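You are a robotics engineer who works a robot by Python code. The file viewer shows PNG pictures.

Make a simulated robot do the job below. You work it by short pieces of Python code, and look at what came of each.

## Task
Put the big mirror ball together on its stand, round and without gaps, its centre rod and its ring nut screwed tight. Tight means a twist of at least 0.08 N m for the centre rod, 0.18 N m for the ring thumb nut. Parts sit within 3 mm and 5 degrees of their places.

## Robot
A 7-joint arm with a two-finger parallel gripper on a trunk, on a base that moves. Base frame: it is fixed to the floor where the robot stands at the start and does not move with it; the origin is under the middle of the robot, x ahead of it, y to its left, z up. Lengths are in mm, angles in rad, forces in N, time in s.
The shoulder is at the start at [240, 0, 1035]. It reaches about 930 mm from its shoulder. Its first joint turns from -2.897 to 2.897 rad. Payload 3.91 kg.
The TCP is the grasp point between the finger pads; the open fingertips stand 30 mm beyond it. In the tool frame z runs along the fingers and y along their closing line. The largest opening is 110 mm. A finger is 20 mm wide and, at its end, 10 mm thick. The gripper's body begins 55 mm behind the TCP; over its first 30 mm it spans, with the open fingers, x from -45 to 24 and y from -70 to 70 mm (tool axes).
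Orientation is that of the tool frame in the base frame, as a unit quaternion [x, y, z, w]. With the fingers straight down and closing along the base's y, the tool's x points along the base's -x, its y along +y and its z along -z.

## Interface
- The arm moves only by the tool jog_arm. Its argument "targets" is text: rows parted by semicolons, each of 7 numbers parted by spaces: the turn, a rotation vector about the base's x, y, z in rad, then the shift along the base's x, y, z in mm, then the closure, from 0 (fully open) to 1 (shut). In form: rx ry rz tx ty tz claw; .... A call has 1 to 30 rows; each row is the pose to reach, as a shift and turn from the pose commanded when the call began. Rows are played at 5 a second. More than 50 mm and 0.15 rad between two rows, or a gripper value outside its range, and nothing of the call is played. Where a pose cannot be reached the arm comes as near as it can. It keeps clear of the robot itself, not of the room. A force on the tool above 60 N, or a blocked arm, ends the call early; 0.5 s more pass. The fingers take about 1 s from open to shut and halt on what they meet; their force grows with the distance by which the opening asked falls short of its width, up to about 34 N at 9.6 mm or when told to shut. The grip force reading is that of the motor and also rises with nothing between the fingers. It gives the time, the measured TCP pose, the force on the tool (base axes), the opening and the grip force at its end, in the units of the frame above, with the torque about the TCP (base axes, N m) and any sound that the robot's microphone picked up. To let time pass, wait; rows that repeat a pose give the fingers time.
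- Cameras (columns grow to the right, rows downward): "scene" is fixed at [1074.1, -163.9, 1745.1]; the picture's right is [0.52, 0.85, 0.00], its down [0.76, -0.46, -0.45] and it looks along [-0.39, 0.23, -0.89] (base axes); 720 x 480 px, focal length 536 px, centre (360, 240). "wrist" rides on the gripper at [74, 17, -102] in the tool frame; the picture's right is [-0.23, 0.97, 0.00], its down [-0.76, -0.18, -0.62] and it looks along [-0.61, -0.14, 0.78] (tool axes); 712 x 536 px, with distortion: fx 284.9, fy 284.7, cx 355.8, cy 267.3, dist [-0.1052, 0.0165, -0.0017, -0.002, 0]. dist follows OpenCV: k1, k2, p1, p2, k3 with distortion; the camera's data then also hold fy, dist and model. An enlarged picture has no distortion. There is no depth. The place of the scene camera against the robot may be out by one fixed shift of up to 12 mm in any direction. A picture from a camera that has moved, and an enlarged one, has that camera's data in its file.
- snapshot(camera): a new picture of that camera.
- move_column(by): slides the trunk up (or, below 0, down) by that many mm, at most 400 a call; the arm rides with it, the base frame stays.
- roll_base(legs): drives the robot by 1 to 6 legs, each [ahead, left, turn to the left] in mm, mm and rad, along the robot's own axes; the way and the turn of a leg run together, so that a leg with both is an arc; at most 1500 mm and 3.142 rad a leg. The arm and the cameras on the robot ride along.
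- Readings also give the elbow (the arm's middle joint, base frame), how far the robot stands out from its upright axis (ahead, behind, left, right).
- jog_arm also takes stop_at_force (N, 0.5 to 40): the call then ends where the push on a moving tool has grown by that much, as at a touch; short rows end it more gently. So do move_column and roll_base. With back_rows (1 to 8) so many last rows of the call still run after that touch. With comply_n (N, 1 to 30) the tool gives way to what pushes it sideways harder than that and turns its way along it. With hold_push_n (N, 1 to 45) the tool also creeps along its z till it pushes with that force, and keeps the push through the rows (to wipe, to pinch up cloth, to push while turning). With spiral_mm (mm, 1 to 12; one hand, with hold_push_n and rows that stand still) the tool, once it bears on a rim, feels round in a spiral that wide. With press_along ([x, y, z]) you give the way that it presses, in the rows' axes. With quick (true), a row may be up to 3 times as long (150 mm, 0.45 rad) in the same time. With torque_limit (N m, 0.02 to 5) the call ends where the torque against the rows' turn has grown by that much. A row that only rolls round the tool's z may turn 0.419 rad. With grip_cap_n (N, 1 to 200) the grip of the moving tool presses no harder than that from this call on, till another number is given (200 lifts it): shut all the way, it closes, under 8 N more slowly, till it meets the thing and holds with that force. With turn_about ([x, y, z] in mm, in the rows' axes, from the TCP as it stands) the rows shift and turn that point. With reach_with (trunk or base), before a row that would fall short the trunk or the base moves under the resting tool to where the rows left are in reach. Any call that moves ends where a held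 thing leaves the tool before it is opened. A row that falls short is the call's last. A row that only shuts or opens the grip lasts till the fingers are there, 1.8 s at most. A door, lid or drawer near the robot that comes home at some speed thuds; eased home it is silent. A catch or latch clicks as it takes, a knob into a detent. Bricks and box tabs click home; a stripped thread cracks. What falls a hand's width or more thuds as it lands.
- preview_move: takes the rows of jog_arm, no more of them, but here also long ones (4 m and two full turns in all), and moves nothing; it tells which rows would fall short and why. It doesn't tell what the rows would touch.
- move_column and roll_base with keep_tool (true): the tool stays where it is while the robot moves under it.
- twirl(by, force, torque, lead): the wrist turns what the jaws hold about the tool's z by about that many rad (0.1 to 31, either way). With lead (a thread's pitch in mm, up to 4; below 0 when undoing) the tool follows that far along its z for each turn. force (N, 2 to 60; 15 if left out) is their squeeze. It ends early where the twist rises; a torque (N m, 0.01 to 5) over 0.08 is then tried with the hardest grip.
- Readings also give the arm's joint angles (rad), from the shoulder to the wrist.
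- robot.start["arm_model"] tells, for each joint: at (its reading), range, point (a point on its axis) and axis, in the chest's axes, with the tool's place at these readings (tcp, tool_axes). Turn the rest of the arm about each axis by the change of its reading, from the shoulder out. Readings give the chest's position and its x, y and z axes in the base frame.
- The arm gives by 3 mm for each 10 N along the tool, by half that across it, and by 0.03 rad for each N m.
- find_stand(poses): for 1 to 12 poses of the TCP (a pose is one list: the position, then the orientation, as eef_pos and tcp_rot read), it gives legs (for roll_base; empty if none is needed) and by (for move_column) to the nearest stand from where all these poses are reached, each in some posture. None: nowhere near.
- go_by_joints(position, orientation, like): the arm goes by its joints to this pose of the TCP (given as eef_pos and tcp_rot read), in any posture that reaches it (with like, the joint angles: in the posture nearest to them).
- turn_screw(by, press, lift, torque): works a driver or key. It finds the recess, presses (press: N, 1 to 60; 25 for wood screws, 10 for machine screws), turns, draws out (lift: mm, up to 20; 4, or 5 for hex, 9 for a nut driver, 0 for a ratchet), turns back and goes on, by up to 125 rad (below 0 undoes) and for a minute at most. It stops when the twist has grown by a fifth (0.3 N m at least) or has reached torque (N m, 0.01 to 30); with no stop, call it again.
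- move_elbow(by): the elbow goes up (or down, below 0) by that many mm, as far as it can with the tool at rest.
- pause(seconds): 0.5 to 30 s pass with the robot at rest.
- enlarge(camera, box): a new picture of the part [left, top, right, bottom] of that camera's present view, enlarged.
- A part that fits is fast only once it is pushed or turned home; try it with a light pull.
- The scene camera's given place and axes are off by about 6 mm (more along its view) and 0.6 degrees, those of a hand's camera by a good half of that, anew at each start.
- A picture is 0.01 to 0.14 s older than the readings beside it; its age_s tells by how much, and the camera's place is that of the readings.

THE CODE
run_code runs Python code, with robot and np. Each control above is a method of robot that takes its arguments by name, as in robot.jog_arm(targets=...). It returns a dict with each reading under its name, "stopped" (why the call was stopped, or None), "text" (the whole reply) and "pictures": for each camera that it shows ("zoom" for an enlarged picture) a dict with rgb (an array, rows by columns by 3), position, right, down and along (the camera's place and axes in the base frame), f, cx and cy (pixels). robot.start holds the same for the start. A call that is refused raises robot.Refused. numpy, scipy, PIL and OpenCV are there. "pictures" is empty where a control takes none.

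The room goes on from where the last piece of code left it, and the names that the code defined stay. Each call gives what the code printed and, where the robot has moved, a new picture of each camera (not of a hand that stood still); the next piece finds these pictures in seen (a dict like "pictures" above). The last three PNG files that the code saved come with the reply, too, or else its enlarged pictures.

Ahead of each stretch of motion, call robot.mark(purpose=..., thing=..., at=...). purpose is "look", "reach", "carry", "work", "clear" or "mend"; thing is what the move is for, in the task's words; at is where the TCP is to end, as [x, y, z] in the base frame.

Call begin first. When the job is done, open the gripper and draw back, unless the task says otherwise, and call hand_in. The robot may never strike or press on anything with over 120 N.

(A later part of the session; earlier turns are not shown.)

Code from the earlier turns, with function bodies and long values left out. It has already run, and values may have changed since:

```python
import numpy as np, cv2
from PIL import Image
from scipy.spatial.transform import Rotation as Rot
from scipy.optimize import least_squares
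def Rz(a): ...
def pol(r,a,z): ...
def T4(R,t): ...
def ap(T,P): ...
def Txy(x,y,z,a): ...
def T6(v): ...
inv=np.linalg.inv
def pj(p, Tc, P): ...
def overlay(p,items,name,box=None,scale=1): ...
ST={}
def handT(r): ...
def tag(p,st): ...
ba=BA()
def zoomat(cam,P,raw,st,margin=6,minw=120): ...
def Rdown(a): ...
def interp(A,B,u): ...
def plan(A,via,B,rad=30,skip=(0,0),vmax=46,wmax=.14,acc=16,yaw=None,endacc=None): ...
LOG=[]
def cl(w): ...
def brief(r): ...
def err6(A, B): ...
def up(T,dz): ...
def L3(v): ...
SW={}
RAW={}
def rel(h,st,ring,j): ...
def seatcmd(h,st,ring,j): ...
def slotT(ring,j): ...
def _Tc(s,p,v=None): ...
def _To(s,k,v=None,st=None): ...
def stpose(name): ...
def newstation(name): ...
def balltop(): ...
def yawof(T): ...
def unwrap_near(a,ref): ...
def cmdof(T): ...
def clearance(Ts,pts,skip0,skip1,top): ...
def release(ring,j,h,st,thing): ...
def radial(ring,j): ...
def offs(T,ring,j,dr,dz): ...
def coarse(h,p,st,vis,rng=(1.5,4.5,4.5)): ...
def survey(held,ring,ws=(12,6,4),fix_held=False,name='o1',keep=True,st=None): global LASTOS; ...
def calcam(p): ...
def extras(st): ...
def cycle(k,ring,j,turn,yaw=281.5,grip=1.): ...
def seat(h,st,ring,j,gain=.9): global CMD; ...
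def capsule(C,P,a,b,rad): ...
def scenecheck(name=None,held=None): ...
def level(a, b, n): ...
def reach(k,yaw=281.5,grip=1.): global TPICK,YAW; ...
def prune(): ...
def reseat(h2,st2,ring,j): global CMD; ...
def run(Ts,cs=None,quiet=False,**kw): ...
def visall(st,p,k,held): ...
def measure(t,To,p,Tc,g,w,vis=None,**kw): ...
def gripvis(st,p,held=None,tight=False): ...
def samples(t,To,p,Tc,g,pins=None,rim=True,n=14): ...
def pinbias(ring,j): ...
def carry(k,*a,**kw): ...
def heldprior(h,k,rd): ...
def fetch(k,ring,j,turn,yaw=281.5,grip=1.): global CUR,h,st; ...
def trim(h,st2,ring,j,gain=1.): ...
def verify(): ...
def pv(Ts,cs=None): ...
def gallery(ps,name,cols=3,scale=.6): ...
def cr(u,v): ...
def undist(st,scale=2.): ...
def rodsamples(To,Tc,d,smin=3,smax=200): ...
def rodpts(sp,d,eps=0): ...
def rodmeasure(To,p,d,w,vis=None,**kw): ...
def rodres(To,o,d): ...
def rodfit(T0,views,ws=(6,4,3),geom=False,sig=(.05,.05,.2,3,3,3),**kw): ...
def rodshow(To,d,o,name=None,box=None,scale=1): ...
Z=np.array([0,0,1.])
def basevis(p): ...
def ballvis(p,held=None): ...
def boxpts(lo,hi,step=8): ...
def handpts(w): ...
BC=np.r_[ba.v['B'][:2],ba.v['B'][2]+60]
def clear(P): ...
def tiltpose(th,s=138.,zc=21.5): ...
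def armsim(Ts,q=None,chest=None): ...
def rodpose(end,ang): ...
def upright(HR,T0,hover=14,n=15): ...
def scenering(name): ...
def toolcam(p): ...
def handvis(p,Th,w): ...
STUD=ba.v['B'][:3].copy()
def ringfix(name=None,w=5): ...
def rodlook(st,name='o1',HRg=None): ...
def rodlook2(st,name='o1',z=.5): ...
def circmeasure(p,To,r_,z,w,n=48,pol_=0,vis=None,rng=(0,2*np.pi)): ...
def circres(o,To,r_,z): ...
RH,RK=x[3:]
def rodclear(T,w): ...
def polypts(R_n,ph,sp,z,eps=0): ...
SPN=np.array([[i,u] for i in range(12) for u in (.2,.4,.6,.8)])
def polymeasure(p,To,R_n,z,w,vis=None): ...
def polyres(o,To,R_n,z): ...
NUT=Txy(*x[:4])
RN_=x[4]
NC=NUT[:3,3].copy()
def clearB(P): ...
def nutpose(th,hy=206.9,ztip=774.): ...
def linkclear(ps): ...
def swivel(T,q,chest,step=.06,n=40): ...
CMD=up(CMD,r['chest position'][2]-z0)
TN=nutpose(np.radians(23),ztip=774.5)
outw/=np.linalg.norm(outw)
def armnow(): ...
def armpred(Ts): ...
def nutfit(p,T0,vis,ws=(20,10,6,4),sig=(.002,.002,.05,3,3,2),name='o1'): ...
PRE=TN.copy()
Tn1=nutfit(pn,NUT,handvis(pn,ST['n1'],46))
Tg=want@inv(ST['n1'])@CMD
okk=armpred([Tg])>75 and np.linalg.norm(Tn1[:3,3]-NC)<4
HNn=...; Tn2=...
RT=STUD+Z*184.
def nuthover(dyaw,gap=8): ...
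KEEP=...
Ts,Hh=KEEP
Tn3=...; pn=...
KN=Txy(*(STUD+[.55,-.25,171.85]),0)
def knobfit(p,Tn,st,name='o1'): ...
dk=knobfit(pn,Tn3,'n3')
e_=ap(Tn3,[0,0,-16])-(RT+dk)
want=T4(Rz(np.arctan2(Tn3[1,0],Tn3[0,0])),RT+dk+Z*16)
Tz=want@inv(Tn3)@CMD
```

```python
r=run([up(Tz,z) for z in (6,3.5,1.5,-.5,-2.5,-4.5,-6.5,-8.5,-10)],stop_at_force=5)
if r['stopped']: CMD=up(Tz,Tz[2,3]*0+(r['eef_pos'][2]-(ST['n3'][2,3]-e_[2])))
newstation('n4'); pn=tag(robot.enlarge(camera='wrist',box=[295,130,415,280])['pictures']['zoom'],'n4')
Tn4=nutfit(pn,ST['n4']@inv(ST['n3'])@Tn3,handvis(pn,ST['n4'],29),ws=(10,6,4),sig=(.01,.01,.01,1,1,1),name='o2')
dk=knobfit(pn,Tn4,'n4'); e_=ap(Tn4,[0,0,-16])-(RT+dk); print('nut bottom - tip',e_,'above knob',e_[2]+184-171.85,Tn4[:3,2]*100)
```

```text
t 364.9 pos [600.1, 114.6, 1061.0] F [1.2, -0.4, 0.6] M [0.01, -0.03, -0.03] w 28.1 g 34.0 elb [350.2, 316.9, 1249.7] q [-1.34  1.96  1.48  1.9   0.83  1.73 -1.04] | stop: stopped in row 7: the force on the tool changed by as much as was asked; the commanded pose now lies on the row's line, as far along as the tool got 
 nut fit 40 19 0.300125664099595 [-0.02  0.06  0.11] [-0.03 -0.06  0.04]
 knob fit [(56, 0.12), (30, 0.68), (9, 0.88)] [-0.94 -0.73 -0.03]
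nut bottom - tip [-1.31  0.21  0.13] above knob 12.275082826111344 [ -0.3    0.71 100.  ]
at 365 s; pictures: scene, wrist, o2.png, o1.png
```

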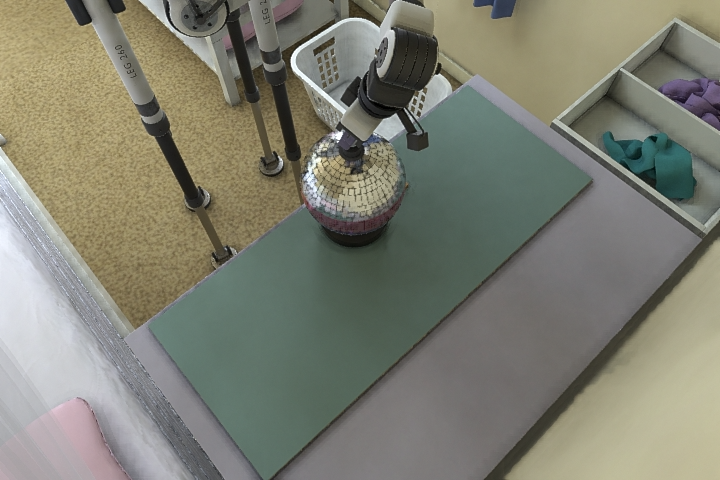

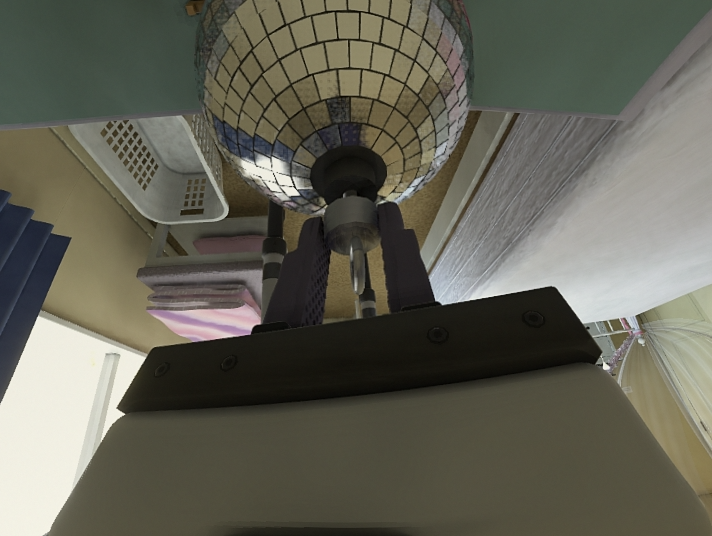

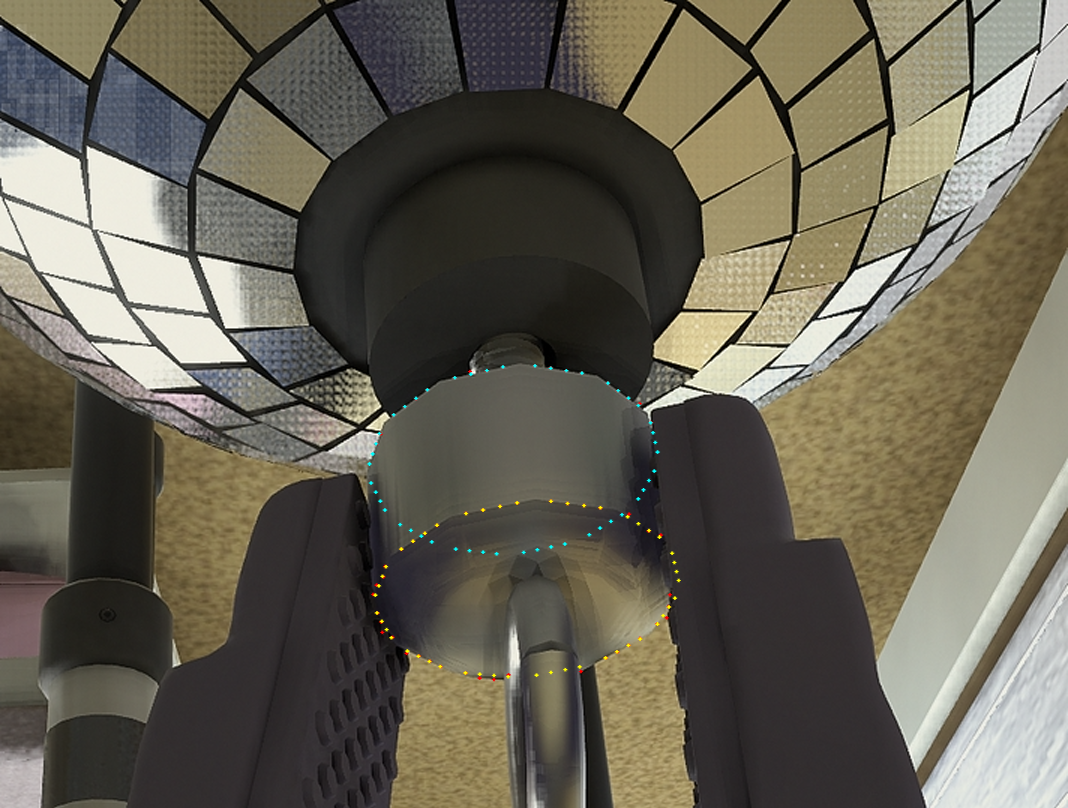

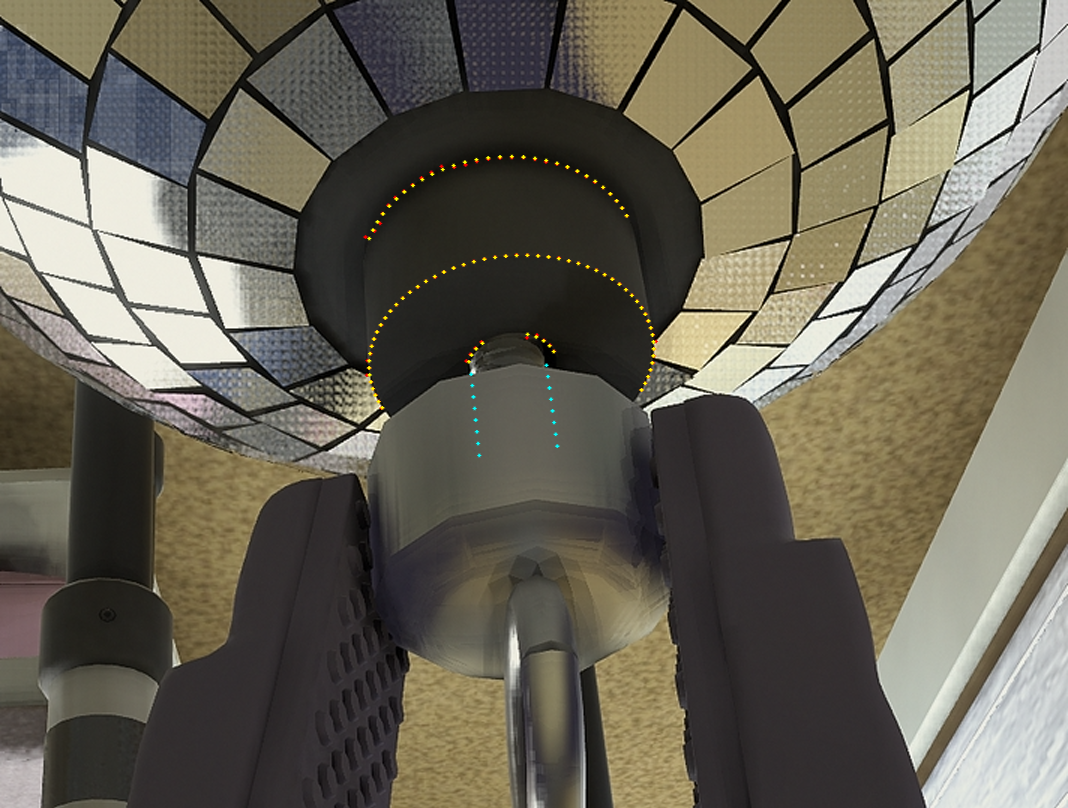

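```python
Tz=CMD.copy(); Tz[:3,3]-=e_*[.9,.9,1]
robot.mark(purpose='mend',thing='ring nut',at=L3(Tz[:3,3]-Z*6))
r=run([up(Tz,z) for z in (1.2,0,-2,-4,-6,-8,-10)],stop_at_force=6)
def nutlook(st,Tprev,stprev):
    newstation(st); pn=tag(robot.enlarge(camera='wrist',box=[295,130,415,280])['pictures']['zoom'],st)
    Tn=nutfit(pn,ST[st]@inv(ST[stprev])@Tprev,handvis(pn,ST[st],SW[st]+1),ws=(10,6,4),sig=(.01,.01,.01,1,1,1),name='o2')
    dk=knobfit(pn,Tn,st); e_=ap(Tn,[0,0,-16])-(RT+dk); print('nut bottom - tip',e_,'above knob',e_[2]+184-171.85,Tn[:3,2]*100); return Tn,e_
Tn5,e_=nutlook('n5',Tn4,'n4')
if r['stopped']: CMD=up(Tz,e_[2])
```

```text
t 367.1 pos [601.8, 114.8, 1053.9] F [0.7, 0.7, 0.4] M [0.04, 0.0, 0.0] w 28.1 g 34.2 elb [349.9, 317.8, 1246.9] q [-1.34  1.95  1.5   1.9   0.84  1.72 -1.04] | stop: stopped in row 7: the force on the tool changed by as much as was asked; the commanded pose now lies on the row's line, as far along as the tool got 
 nut fit 39 19 0.324061260854017 [-0.09 -0.24  0.19] [-0.01  0.07 -0.15]
 knob fit [(40, 0.11), (30, 0.69)] [-0.51 -0.21 -0.41]
nut bottom - tip [ 0.21  0.24 -6.87] above knob 5.281224607480823 [ -0.36   0.19 100.  ]
at 367 s; pictures: scene, wrist, o2.png, o1.png
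```

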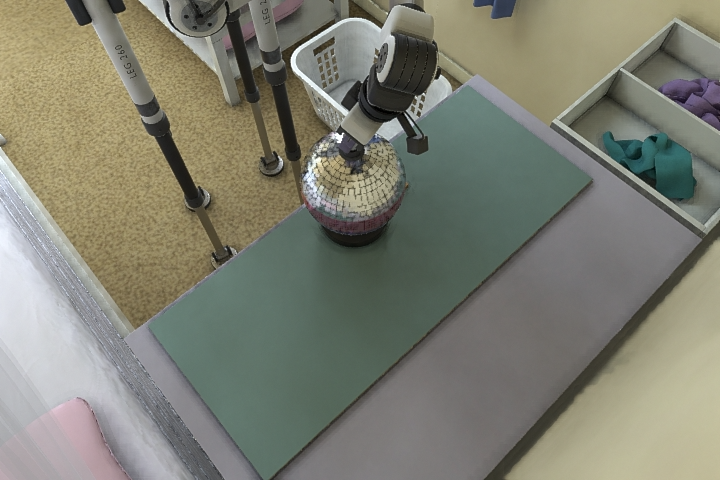

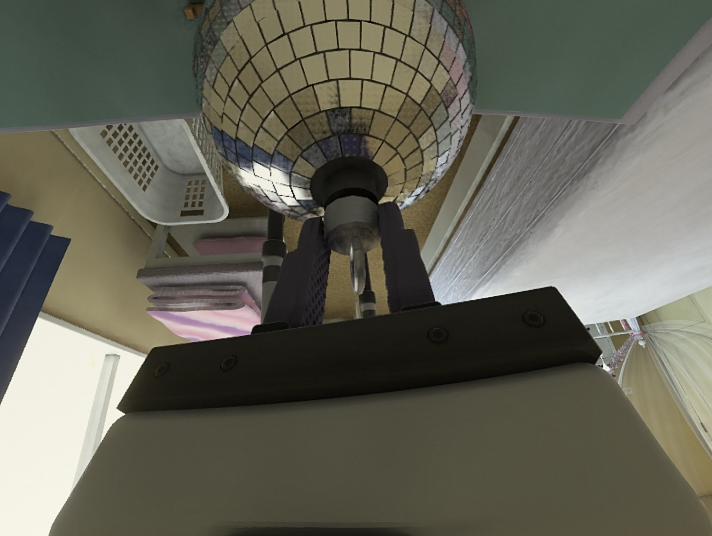

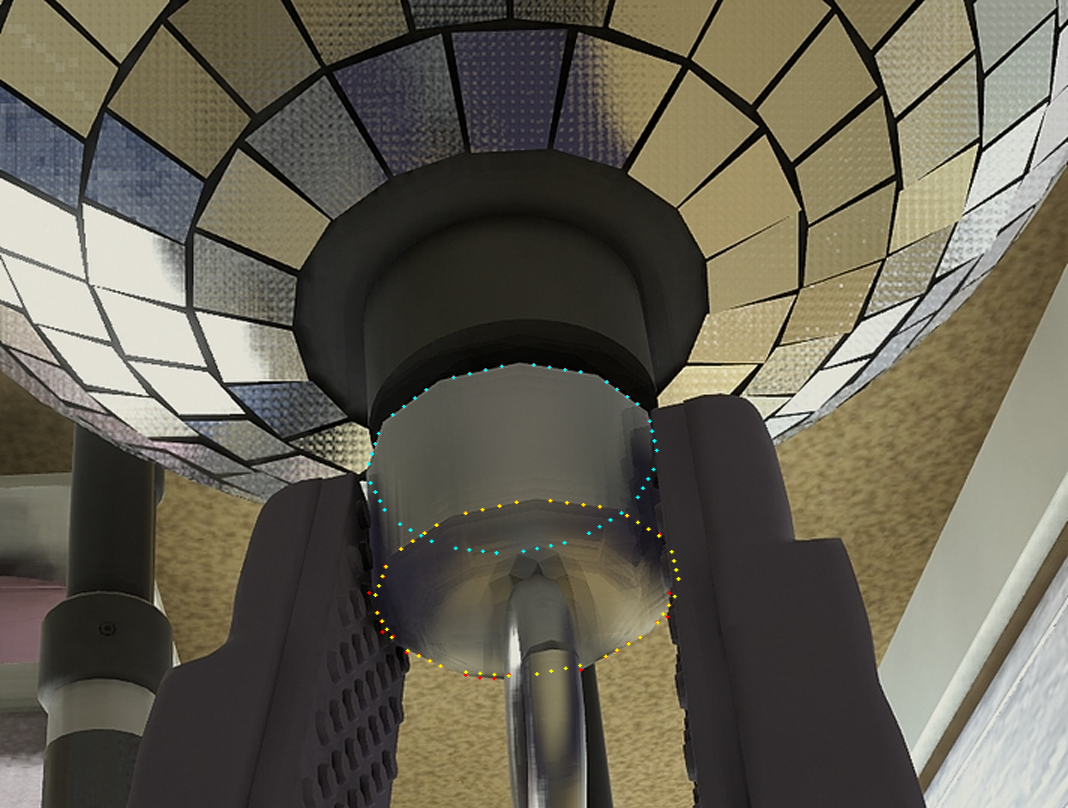

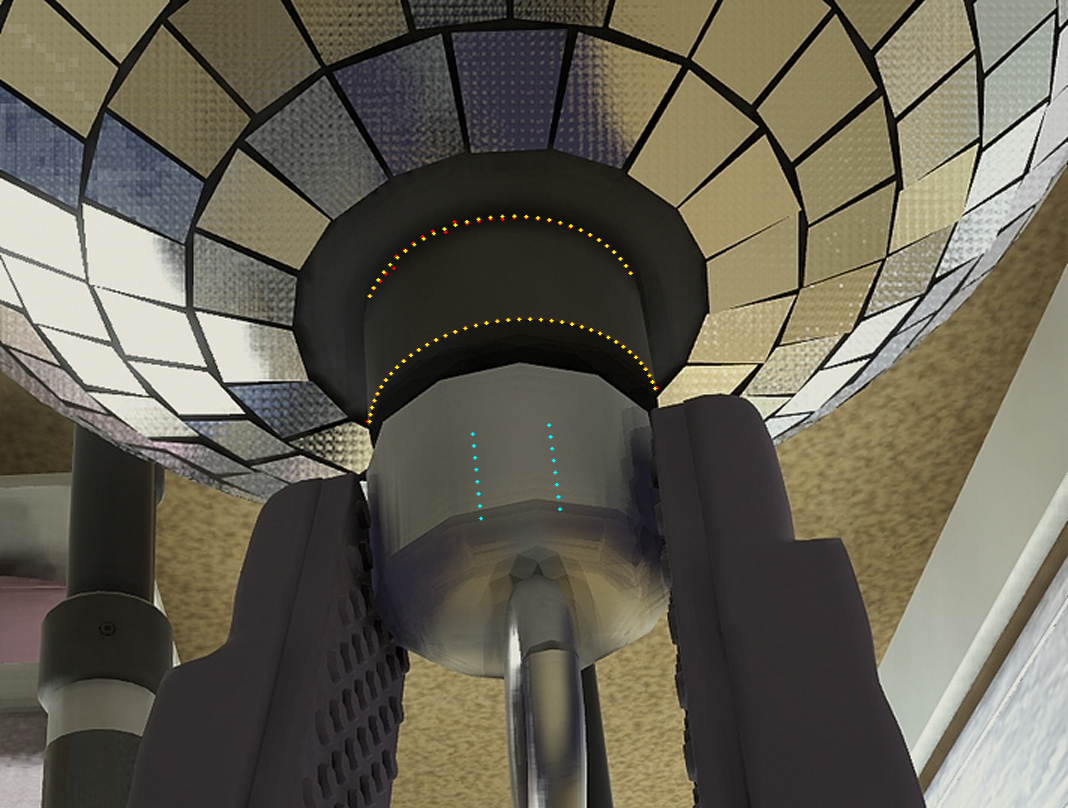

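```python
ph=np.arctan2(Tn5[1,0],Tn5[0,0]); y0=yawof(ST['n5']); yw=ph+np.radians(15)+np.round((y0+np.radians(60)-ph-np.radians(15))/np.radians(30))*np.radians(30); print(np.degrees([ph,y0,yw]))
NB=STUD+Z*(171.85+5.28); TVn=T4(Rdown(yw),NB+Z*34.5)
act=ST['n5'].copy(); act[:3,3]-=(ap(Tn5,[0,0,-16])-(RT+e_)); print('actual-cmd',err6(act,CMD))
Tg=T4(TVn[:3,:3]@Rot.from_rotvec(TVn[:3,:3].T@(-.5*np.radians(err6(act,CMD)[3:]))).as_matrix(),TVn[:3,3]-.6*err6(act,CMD)[:3])
tipT=T4(np.eye(3),[0,0,30]); Ts=[T@inv(tipT) for T in plan(CMD@tipT,[],Tg@tipT,acc=16,wmax=.13)]
if pv(Ts):
    robot.mark(purpose='clear',thing='ring nut',at=L3(CMD[:3,3]))
    run([CMD.copy()],cl(42),quiet=True)
    robot.mark(purpose='reach',thing='ring nut',at=L3(TVn[:3,3]))
    r=run(Ts); newstation('n6'); pn=tag(robot.enlarge(camera='wrist',box=[295,140,415,290])['pictures']['zoom'],'n6')
    Tn6=nutfit(pn,T4(Rz(ph),NB+Z*16),handvis(pn,ST['n6'],42),ws=(16,10,6,4),sig=(.005,.005,.05,2,2,2),name='o2')
    D=inv(ST['n6'])@Tn6; print('nut top in tool',D[:3,3],'axis',D[:3,2]*100,'flat angle',(np.degrees(np.arctan2(D[1,0],D[0,0])))%30,'hand-cmd',err6(ST['n6'],CMD))
```

```text
[102.19 -63.28  -2.81]
actual-cmd [ 1.32  0.39  0.16 -0.31 -0.08 -0.27]
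 preview: every row is in reach
t 370.7 pos [594.1, 108.9, 1054.1] F [0.4, 0.0, 0.4] M [0.0, 0.01, 0.0] w 42.2 g 0.0 elb [307.0, 329.6, 1250.3] q [-1.47  1.93  1.33  2.17  1.14  1.56 -2.26] | stop: None 
 nut fit 41 16 0.5784617629111137 [ 0.2   1.16 -0.9 ] [ 1.89 -1.14  4.5 ]
nut top in tool [ 3.36  0.48 13.8 ] axis [  1.93  -0.26 -99.98] flat angle 15.954567218505968 hand-cmd [ 0.88 -1.   -0.11 -0.22  0.01 -0.08]
at 371 s; pictures: scene, wrist, o2.png
```

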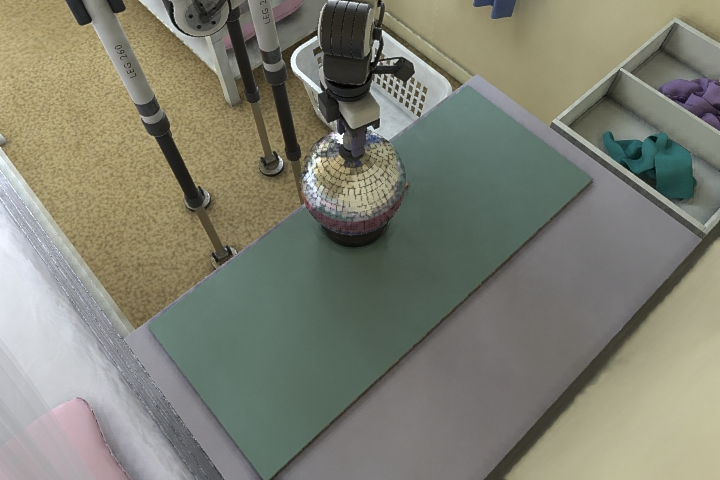

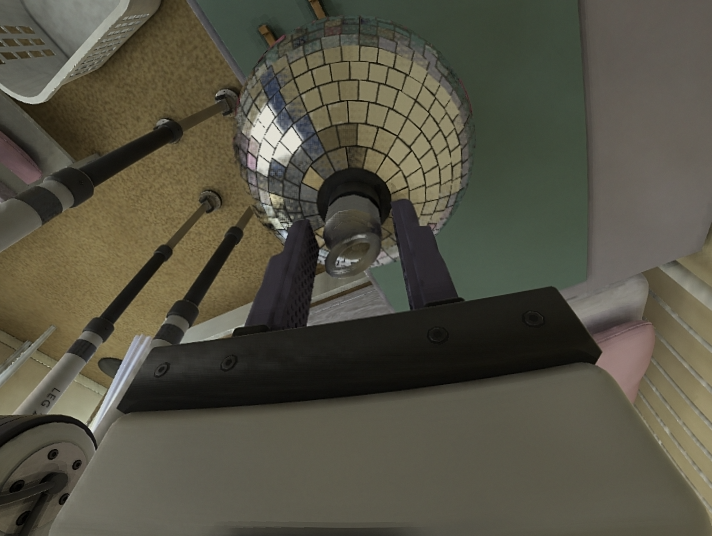

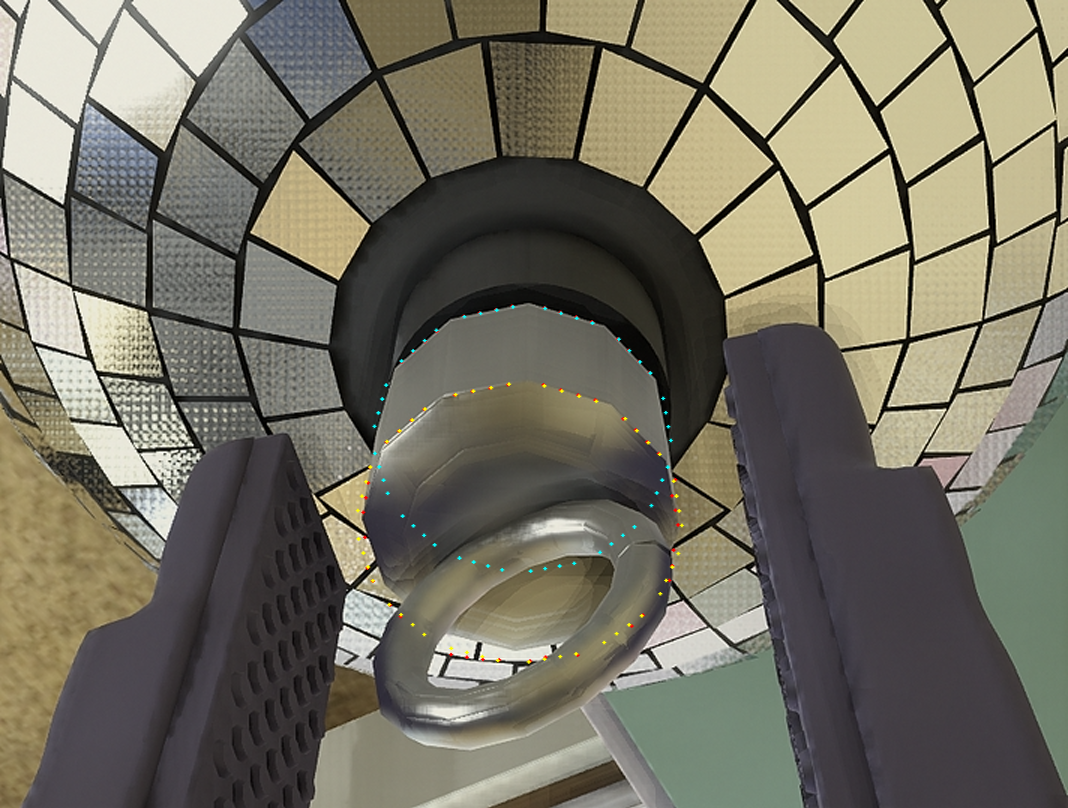

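```python
def nearvis(st,w):
    p=dict(RAW[st]); p['st']=st; C=ba.Tc(p)[:3,3]; d=(C-STUD)[:2]; d/=np.linalg.norm(d); hv=handvis(p,ST[st],w)
    return lambda P: hv(P)&((P[:,:2]-STUD[:2])@d>2)
Tn6=nutfit(pn,T4(Rz(ph),NB+Z*16),nearvis('n6',42),ws=(14,8,5),sig=(.003,.003,.05,2,2,.5),name='o2')
D=inv(ST['n6'])@Tn6; print('nut top in tool',D[:3,3],'flat angle',(np.degrees(np.arctan2(D[1,0],D[0,0])))%30)
sh=ST['n6'][:3,:3]@[D[0,3],D[1,3],0]; print('shift',sh)
if np.linalg.norm(sh)<3:
    T=CMD.copy(); T[:3,3]+=.8*sh
    r=run([T,T],[cl(36),1.]); print(r['text'][:200])
```

```text
nut fit 22 16 0.3635047750546505 [-0.07  0.06 -0.9 ] [-0.12 -0.06 -0.29]
nut top in tool [ 1.15 -0.04 18.59] flat angle 15.95263279353103
shift [ 0.02  1.15 -0.  ]
t 372.0 pos [593.8, 110.1, 1053.8] F [-1.4, 0.3, -0.1] M [0.05, 0.0, 0.02] w 28.3 g 33.8 elb [307.0, 329.6, 1250.3] q [-1.47  1.93  1.33  2.17  1.14  1.56 -2.26] | stop: None 
time: 372.0
eef_pos: [593.8, 110.1, 1053.8]
tcp_rot: [0.723, 0.691, -0.001, 0.0]
wrist_force: [-1.4, 0.3, -0.1]
moment: [0.05, 0.0, 0.02]
gripper_width: 28.3
grip_force: 33.8
joint angles: [-1.473, 1.
at 372 s; pictures: scene, wrist, o2.png
```

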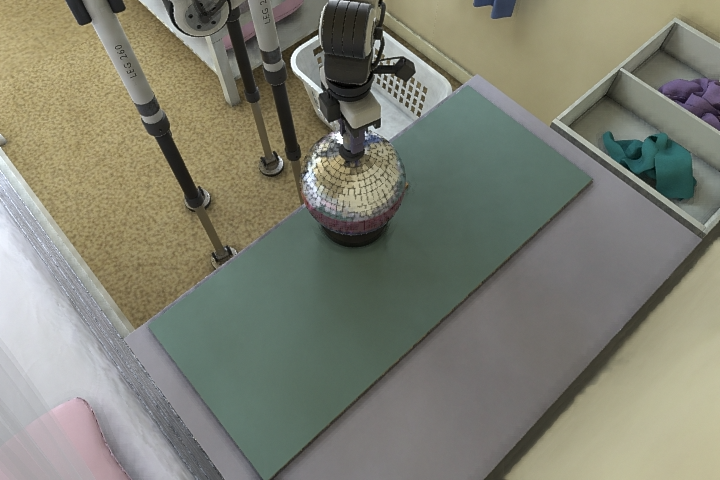

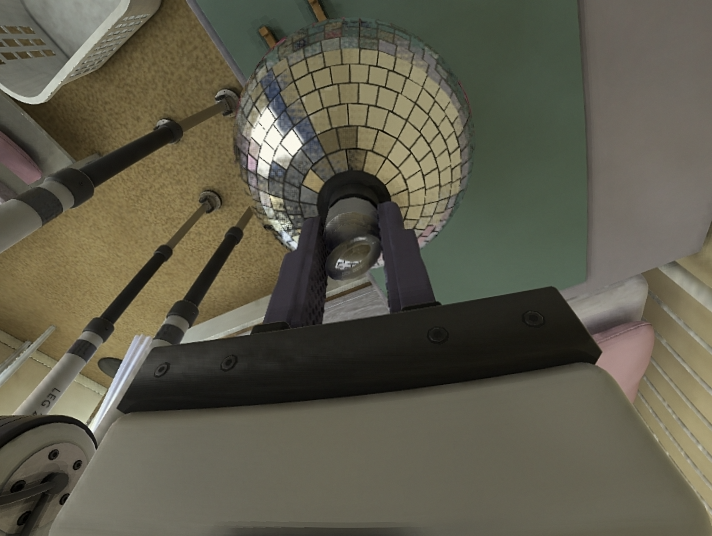

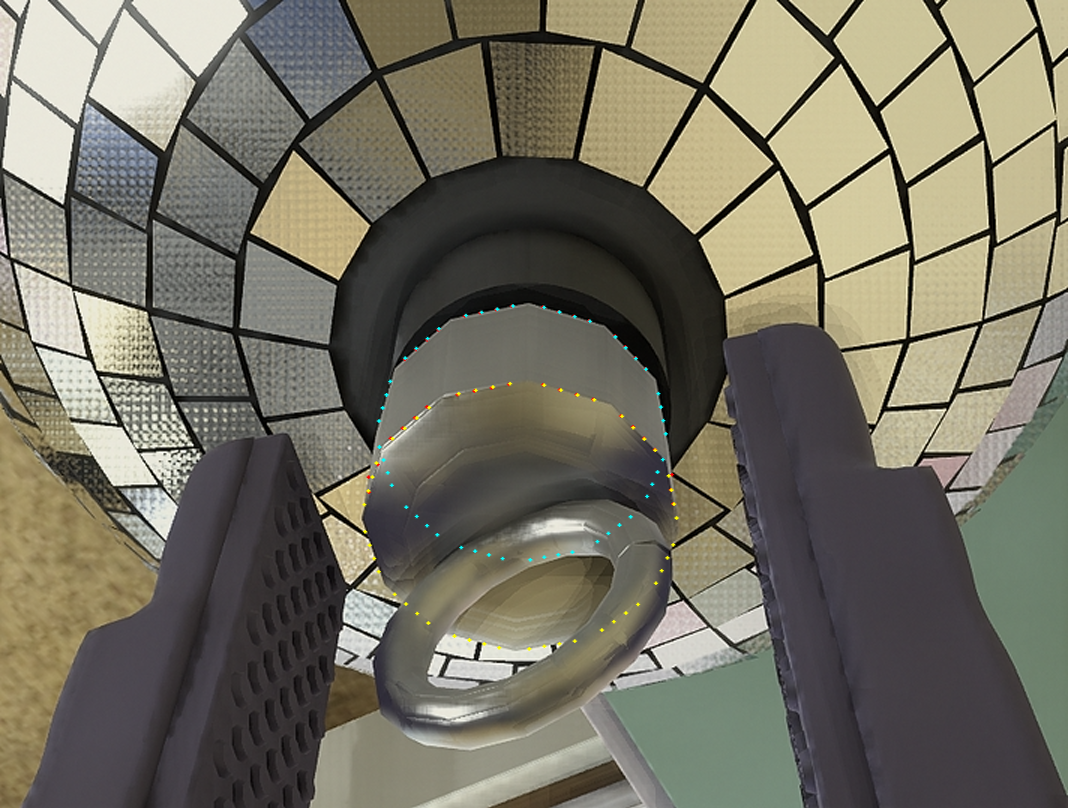

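```python
robot.mark(purpose='work',thing='ring nut',at=L3(STUD+Z*(171.85+34.5)))
zt_=CMD[:3,2]; angs=np.r_[.15,.45,np.arange(.85,4.5,.4),4.65,4.712]
rows='; '.join('%.5f %.5f %.5f 0 0 0 1'%tuple(zt_*a_) for a_ in angs)
r=robot.jog_arm(targets=rows,hold_push_n=5,torque_limit=.2); R_=r; brief(r); CMD=handT(r)
def nutgap(st,zguess,name='o2'):
    newstation(st); pn=tag(robot.enlarge(camera='wrist',box=[295,140,415,290])['pictures']['zoom'],st); nv_=nearvis(st,SW[st]+1); best=None
    for a_ in np.radians(np.arange(0,30,3)):
        T0=T4(Rz(a_),STUD+Z*(171.85+zguess+16)); o=polymeasure(pn,T0,RN_,0,8,nv_); e=polyres(o,T0,RN_,0); s_=np.std(e) if len(e)>10 else 99
        if best is None or s_<best[0]: best=(s_,T0)
    Tn=nutfit(pn,best[1],nv_,ws=(12,8,5),sig=(.003,.003,.2,.8,.8,1),name=name)
    # knob's near top edge, as the reference for height
    C=ba.Tc(pn)[:3,3]; a0=np.arctan2(*(C-STUD)[[1,0]]); dz=0; K0=KN@Txy(*(Tn[:2,3]-STUD[:2]),0,0)
    for w in (8,4):
        o=circmeasure(pn,K0@Txy(0,0,dz,0),RK,-14,w,20,0,None,rng=(a0-.8,a0+.8)); dz=least_squares(lambda x:circres(o,K0@Txy(0,0,x[0],0),RK,-14),[dz],loss='cauchy').x[0]
    print(' nut bottom over the knob',Tn[2,3]-16-KN[2,3],'with knob as seen',Tn[2,3]-16-KN[2,3]-dz,'turn',np.degrees(np.arctan2(Tn[1,0],Tn[0,0]))%30); return Tn
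Tn7=nutgap('n7',4.2)
```

```text
t 375.5 pos [593.3, 109.9, 1052.7] F [-0.8, 0.3, 5.9] M [0.0, 0.03, 0.05] w 28.2 g 33.9 elb [368.2, 339.0, 1092.7] q [-1.3   1.46  1.08  2.17  1.38  2.03  2.3 ] | stop: None 
 nut fit 20 16 0.5443628755041645 [-0.45 -0.27 -0.78] [-0.54 -0.12 -1.61]
 nut bottom over the knob 2.593454918091311 with knob as seen 3.7646318299476986 turn 11.220674659939084
at 375 s; pictures: scene, wrist, o2.png
```

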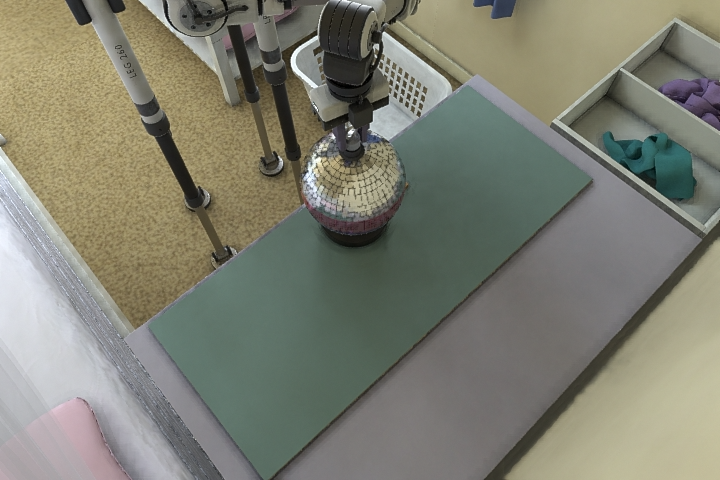

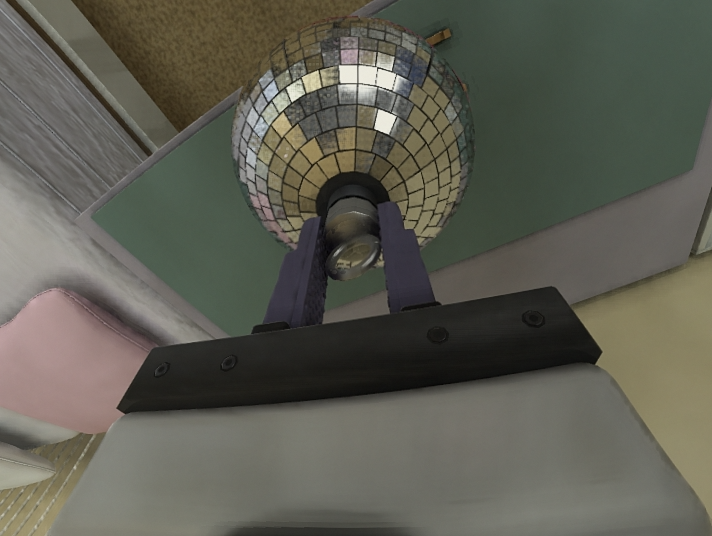

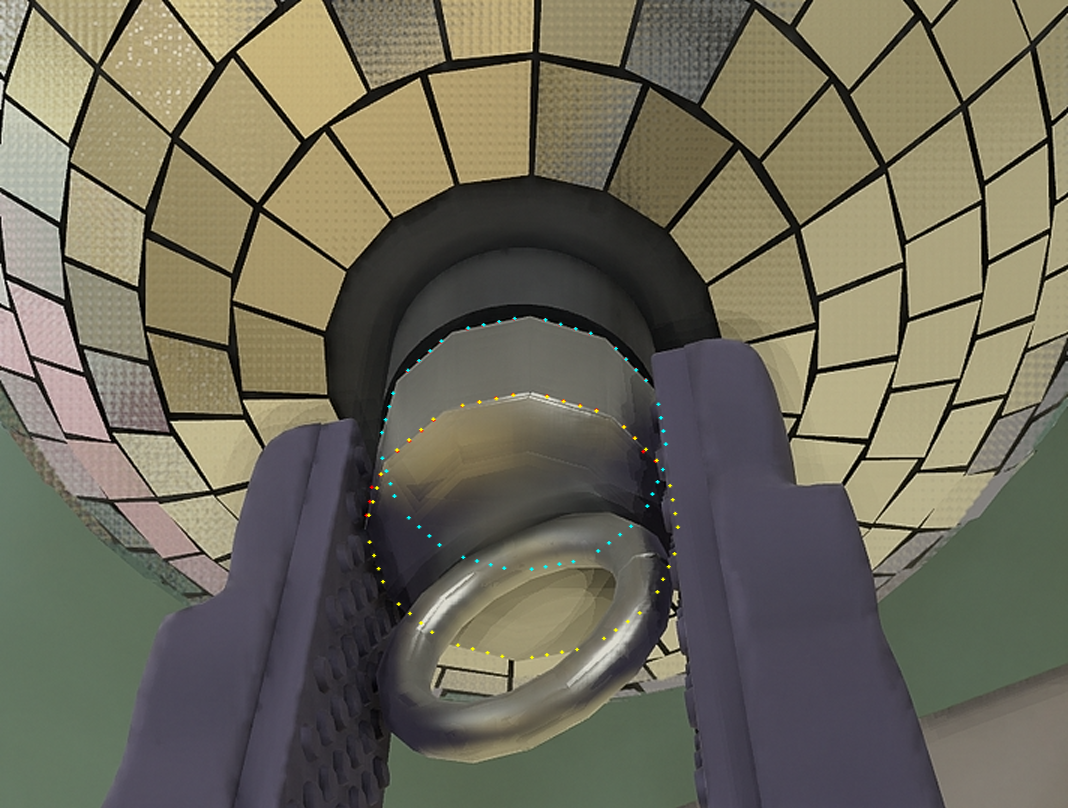

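```python
for i in range(2):
    r=robot.twirl(by=26 if i==0 else 12,force=20,torque=.26,lead=1.25); R_=r; CMD=handT(r); brief(r); print(r['text'].split('chest axes')[1][50:])
    if r['stopped'] or 'stopped' in r['text']: break
Tn8=nutgap('n8',0)
```

```text
t 442.7 pos [596.2, 110.7, 1048.8] F [-0.6, -1.2, 0.2] M [0.01, -0.02, 0.01] w 44.4 g 0.0 elb [358.9, 343.0, 1103.0] q [-1.32  1.5   1.12  2.17  1.36  1.97  2.66] | stop: None 
0]]
fingers rolled: 19.199
strokes: 7
t 465.6 pos [594.0, 111.1, 1049.1] F [-0.4, -0.7, 0.7] M [0.02, 0.02, 0.02] w 44.6 g 0.0 elb [340.5, 346.6, 1148.1] q [-1.38  1.63  1.19  2.17  1.3   1.84  1.32] | stop: the twist at the wrist rose to the torque asked for 
0]]
fingers rolled: 1.902
strokes: 3
stopped: the twist at the wrist rose to the torque asked for
 nut fit 23 16 0.2643171841262001 [-0.05 -0.21 -0.95] [-0.71  0.16 -0.03]
 nut bottom over the knob -0.03129938823917655 with knob as seen -0.32832935789727397 turn 14.052395396636106
at 466 s; pictures: scene, wrist, o2.png
```

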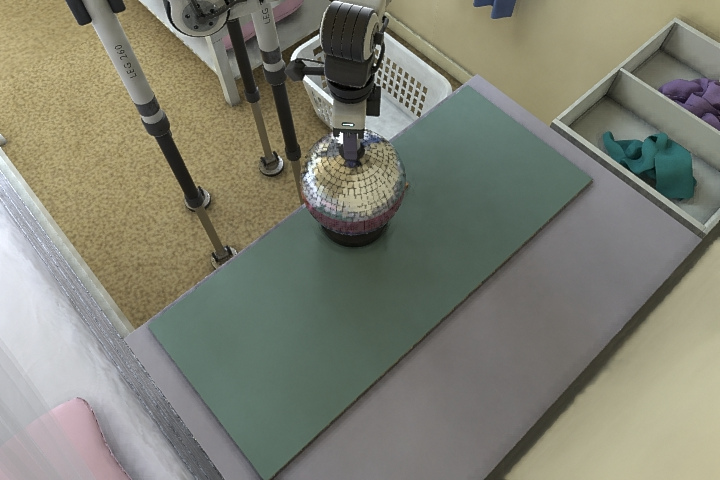

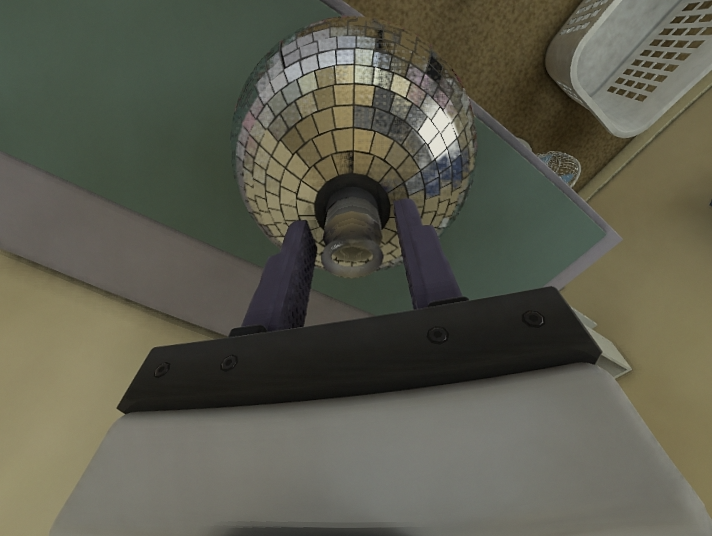

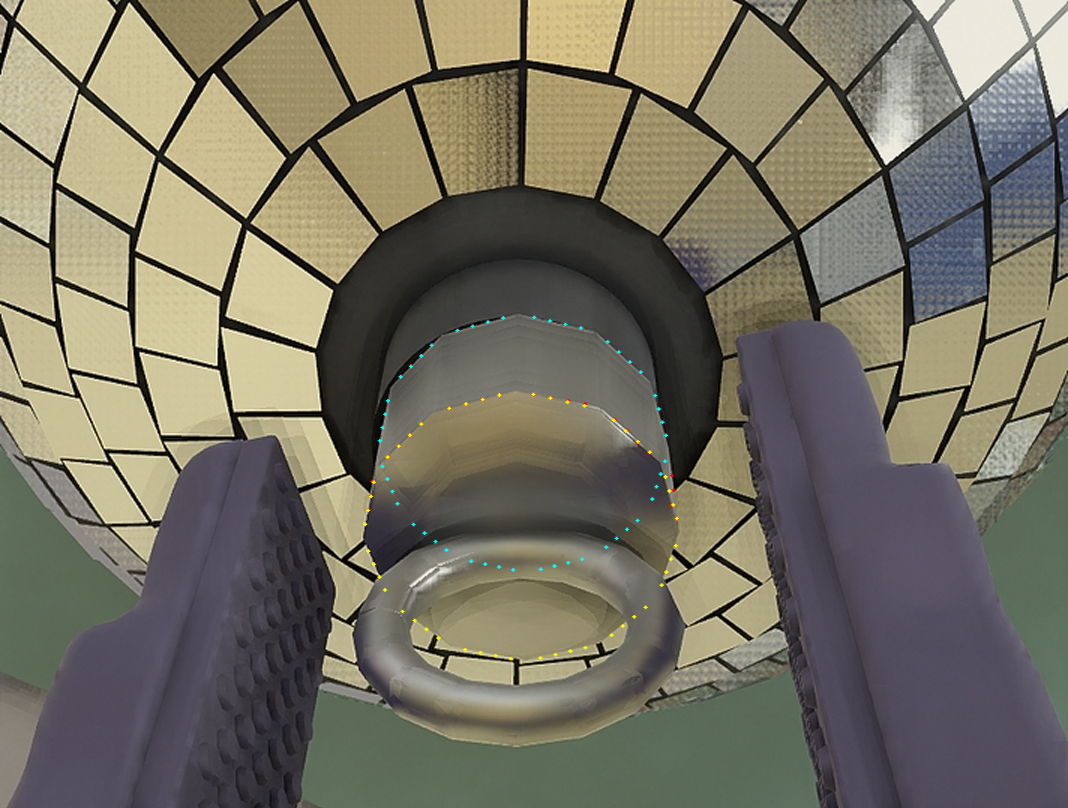

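```python
CL=cl(44.6)
T=CMD.copy(); T[:3,3]=[545,215,1165]
a=CMD[:3,3].copy(); a[2]=1140
Ts=plan(CMD,[a],T,rad=[(30,50)],endacc=10)
robot.mark(purpose='clear',thing='ring nut',at=L3(T[:3,3]))
if pv(Ts): r=run(Ts,list(np.linspace(CL,0,len(Ts)+1)[1:]))
ps=tag(robot.enlarge(camera='scene',box=[290,115,420,250])['pictures']['zoom'],'scene')
im=cv2.resize(ps['rgb'],None,fx=1.7,fy=1.7,interpolation=cv2.INTER_CUBIC); Image.fromarray(im).save('o1.png')
# outline of an ideal 100 mm sphere
C=ba.Tc(ps)[:3,3]; d=BC-C; L=np.linalg.norm(d); d/=L; e1=np.cross(d,Z); e1/=np.linalg.norm(e1); e2=np.cross(d,e1); A_=np.linspace(0,6.28,120)
P=BC-d*1e4/L+100*np.sqrt(1-1e4/L**2)*(np.cos(A_)[:,None]*e1+np.sin(A_)[:,None]*e2)
overlay(ps,[(pj(ps,ba.Tc(ps),P),(255,0,0))],'o2',scale=1.7)
newstation('f'); pw=zoomat('wrist',BC+100*np.array([[a,b,c] for a in(-1,1) for b in(-1,1) for c in(-.6,1.2)]),RAW['f'],'f'); Image.fromarray(pw['rgb']).save('o3.png')
print([ (l['time'],[k for k in l if 'sound' in k.lower() or 'heard' in k.lower()]) for l in LOG if any(w in l['text'] for w in ('thud','crack','click','sound'))])
```

```text
preview: every row is in reach
t 467.7 pos [544.3, 213.9, 1165.1] F [0.1, -0.2, -0.6] M [0.01, -0.01, 0.0] w 110.0 g 0.0 elb [221.3, 331.5, 1255.7] q [-1.71  1.92  1.07  1.99  1.02  1.85  1.72] | stop: None 
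[]
at 468 s; pictures: scene, wrist, o1.png, o2.png, o3.png
```

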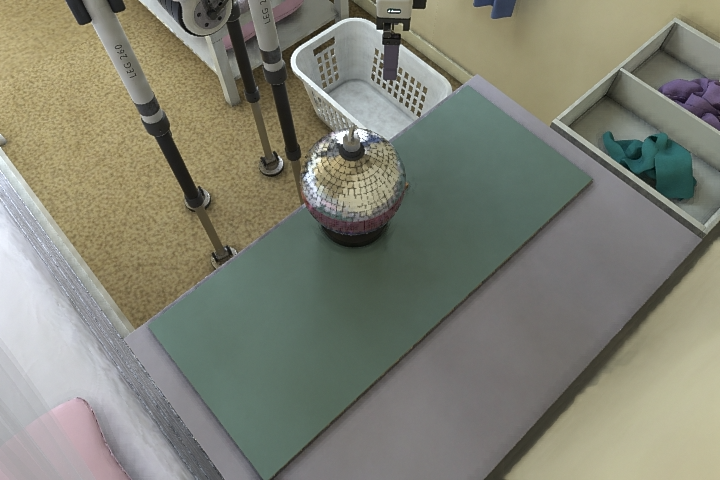

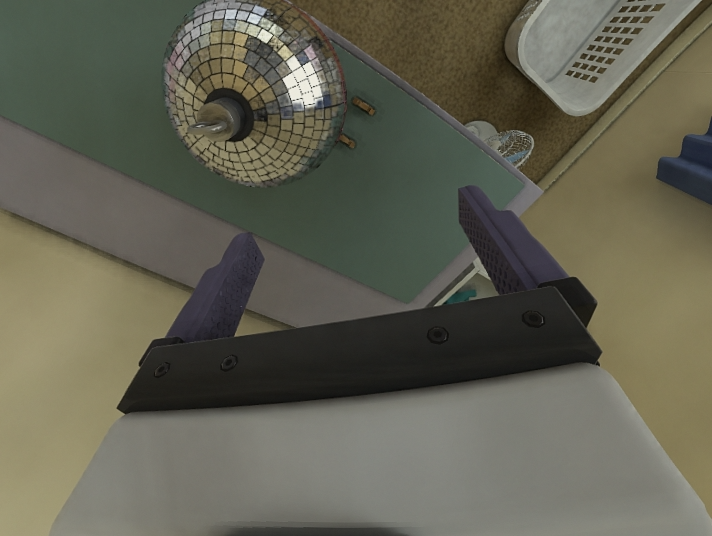

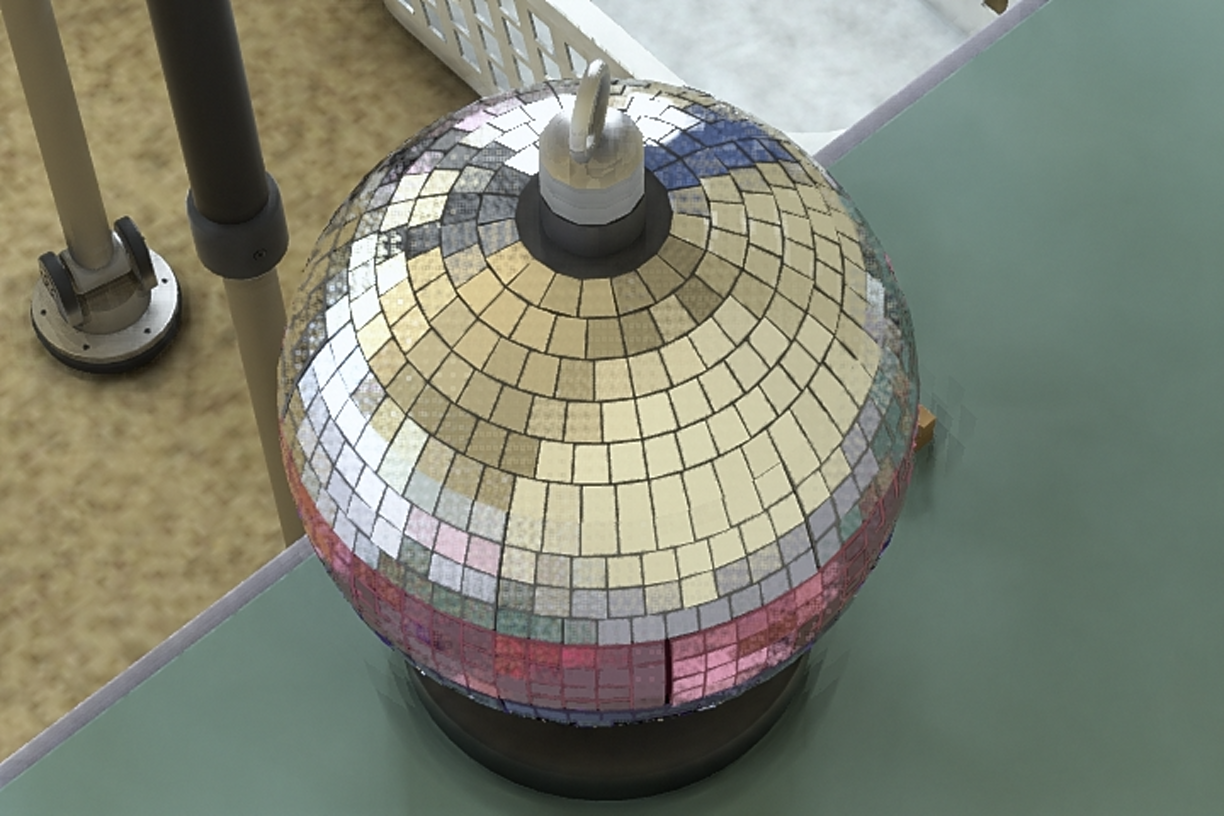

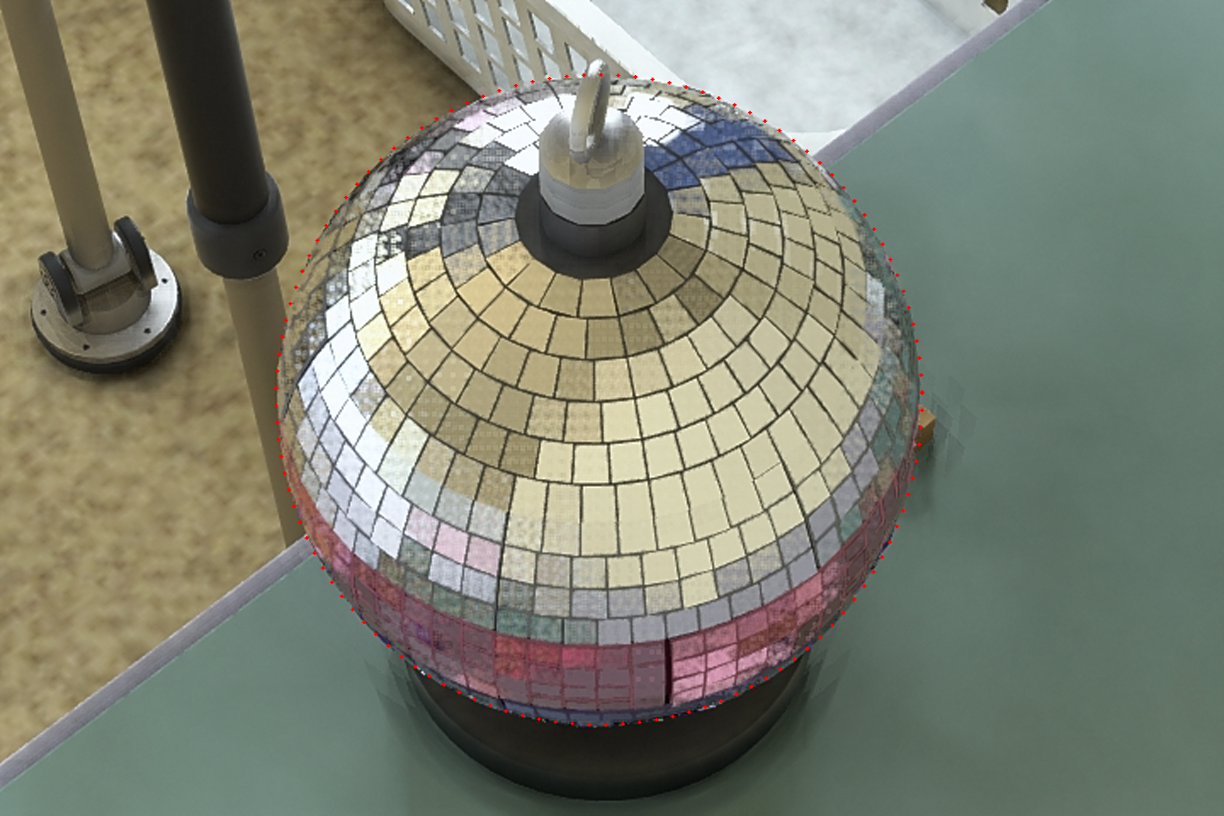

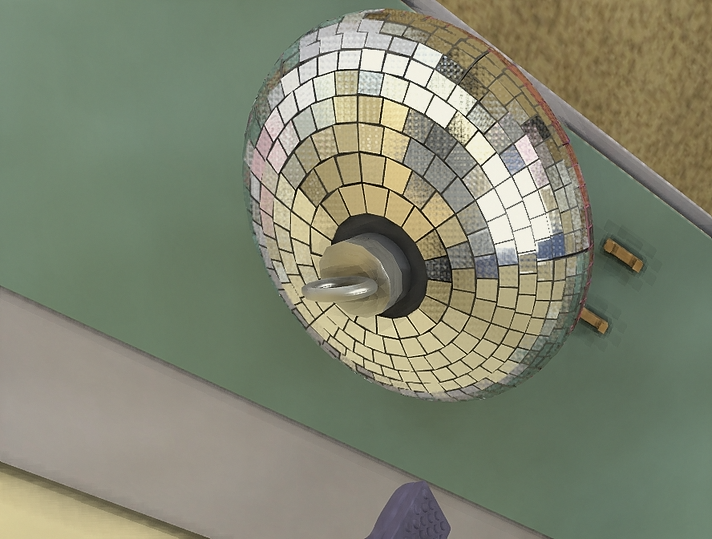

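Request:
hand_in()

```text
Handed in.
```

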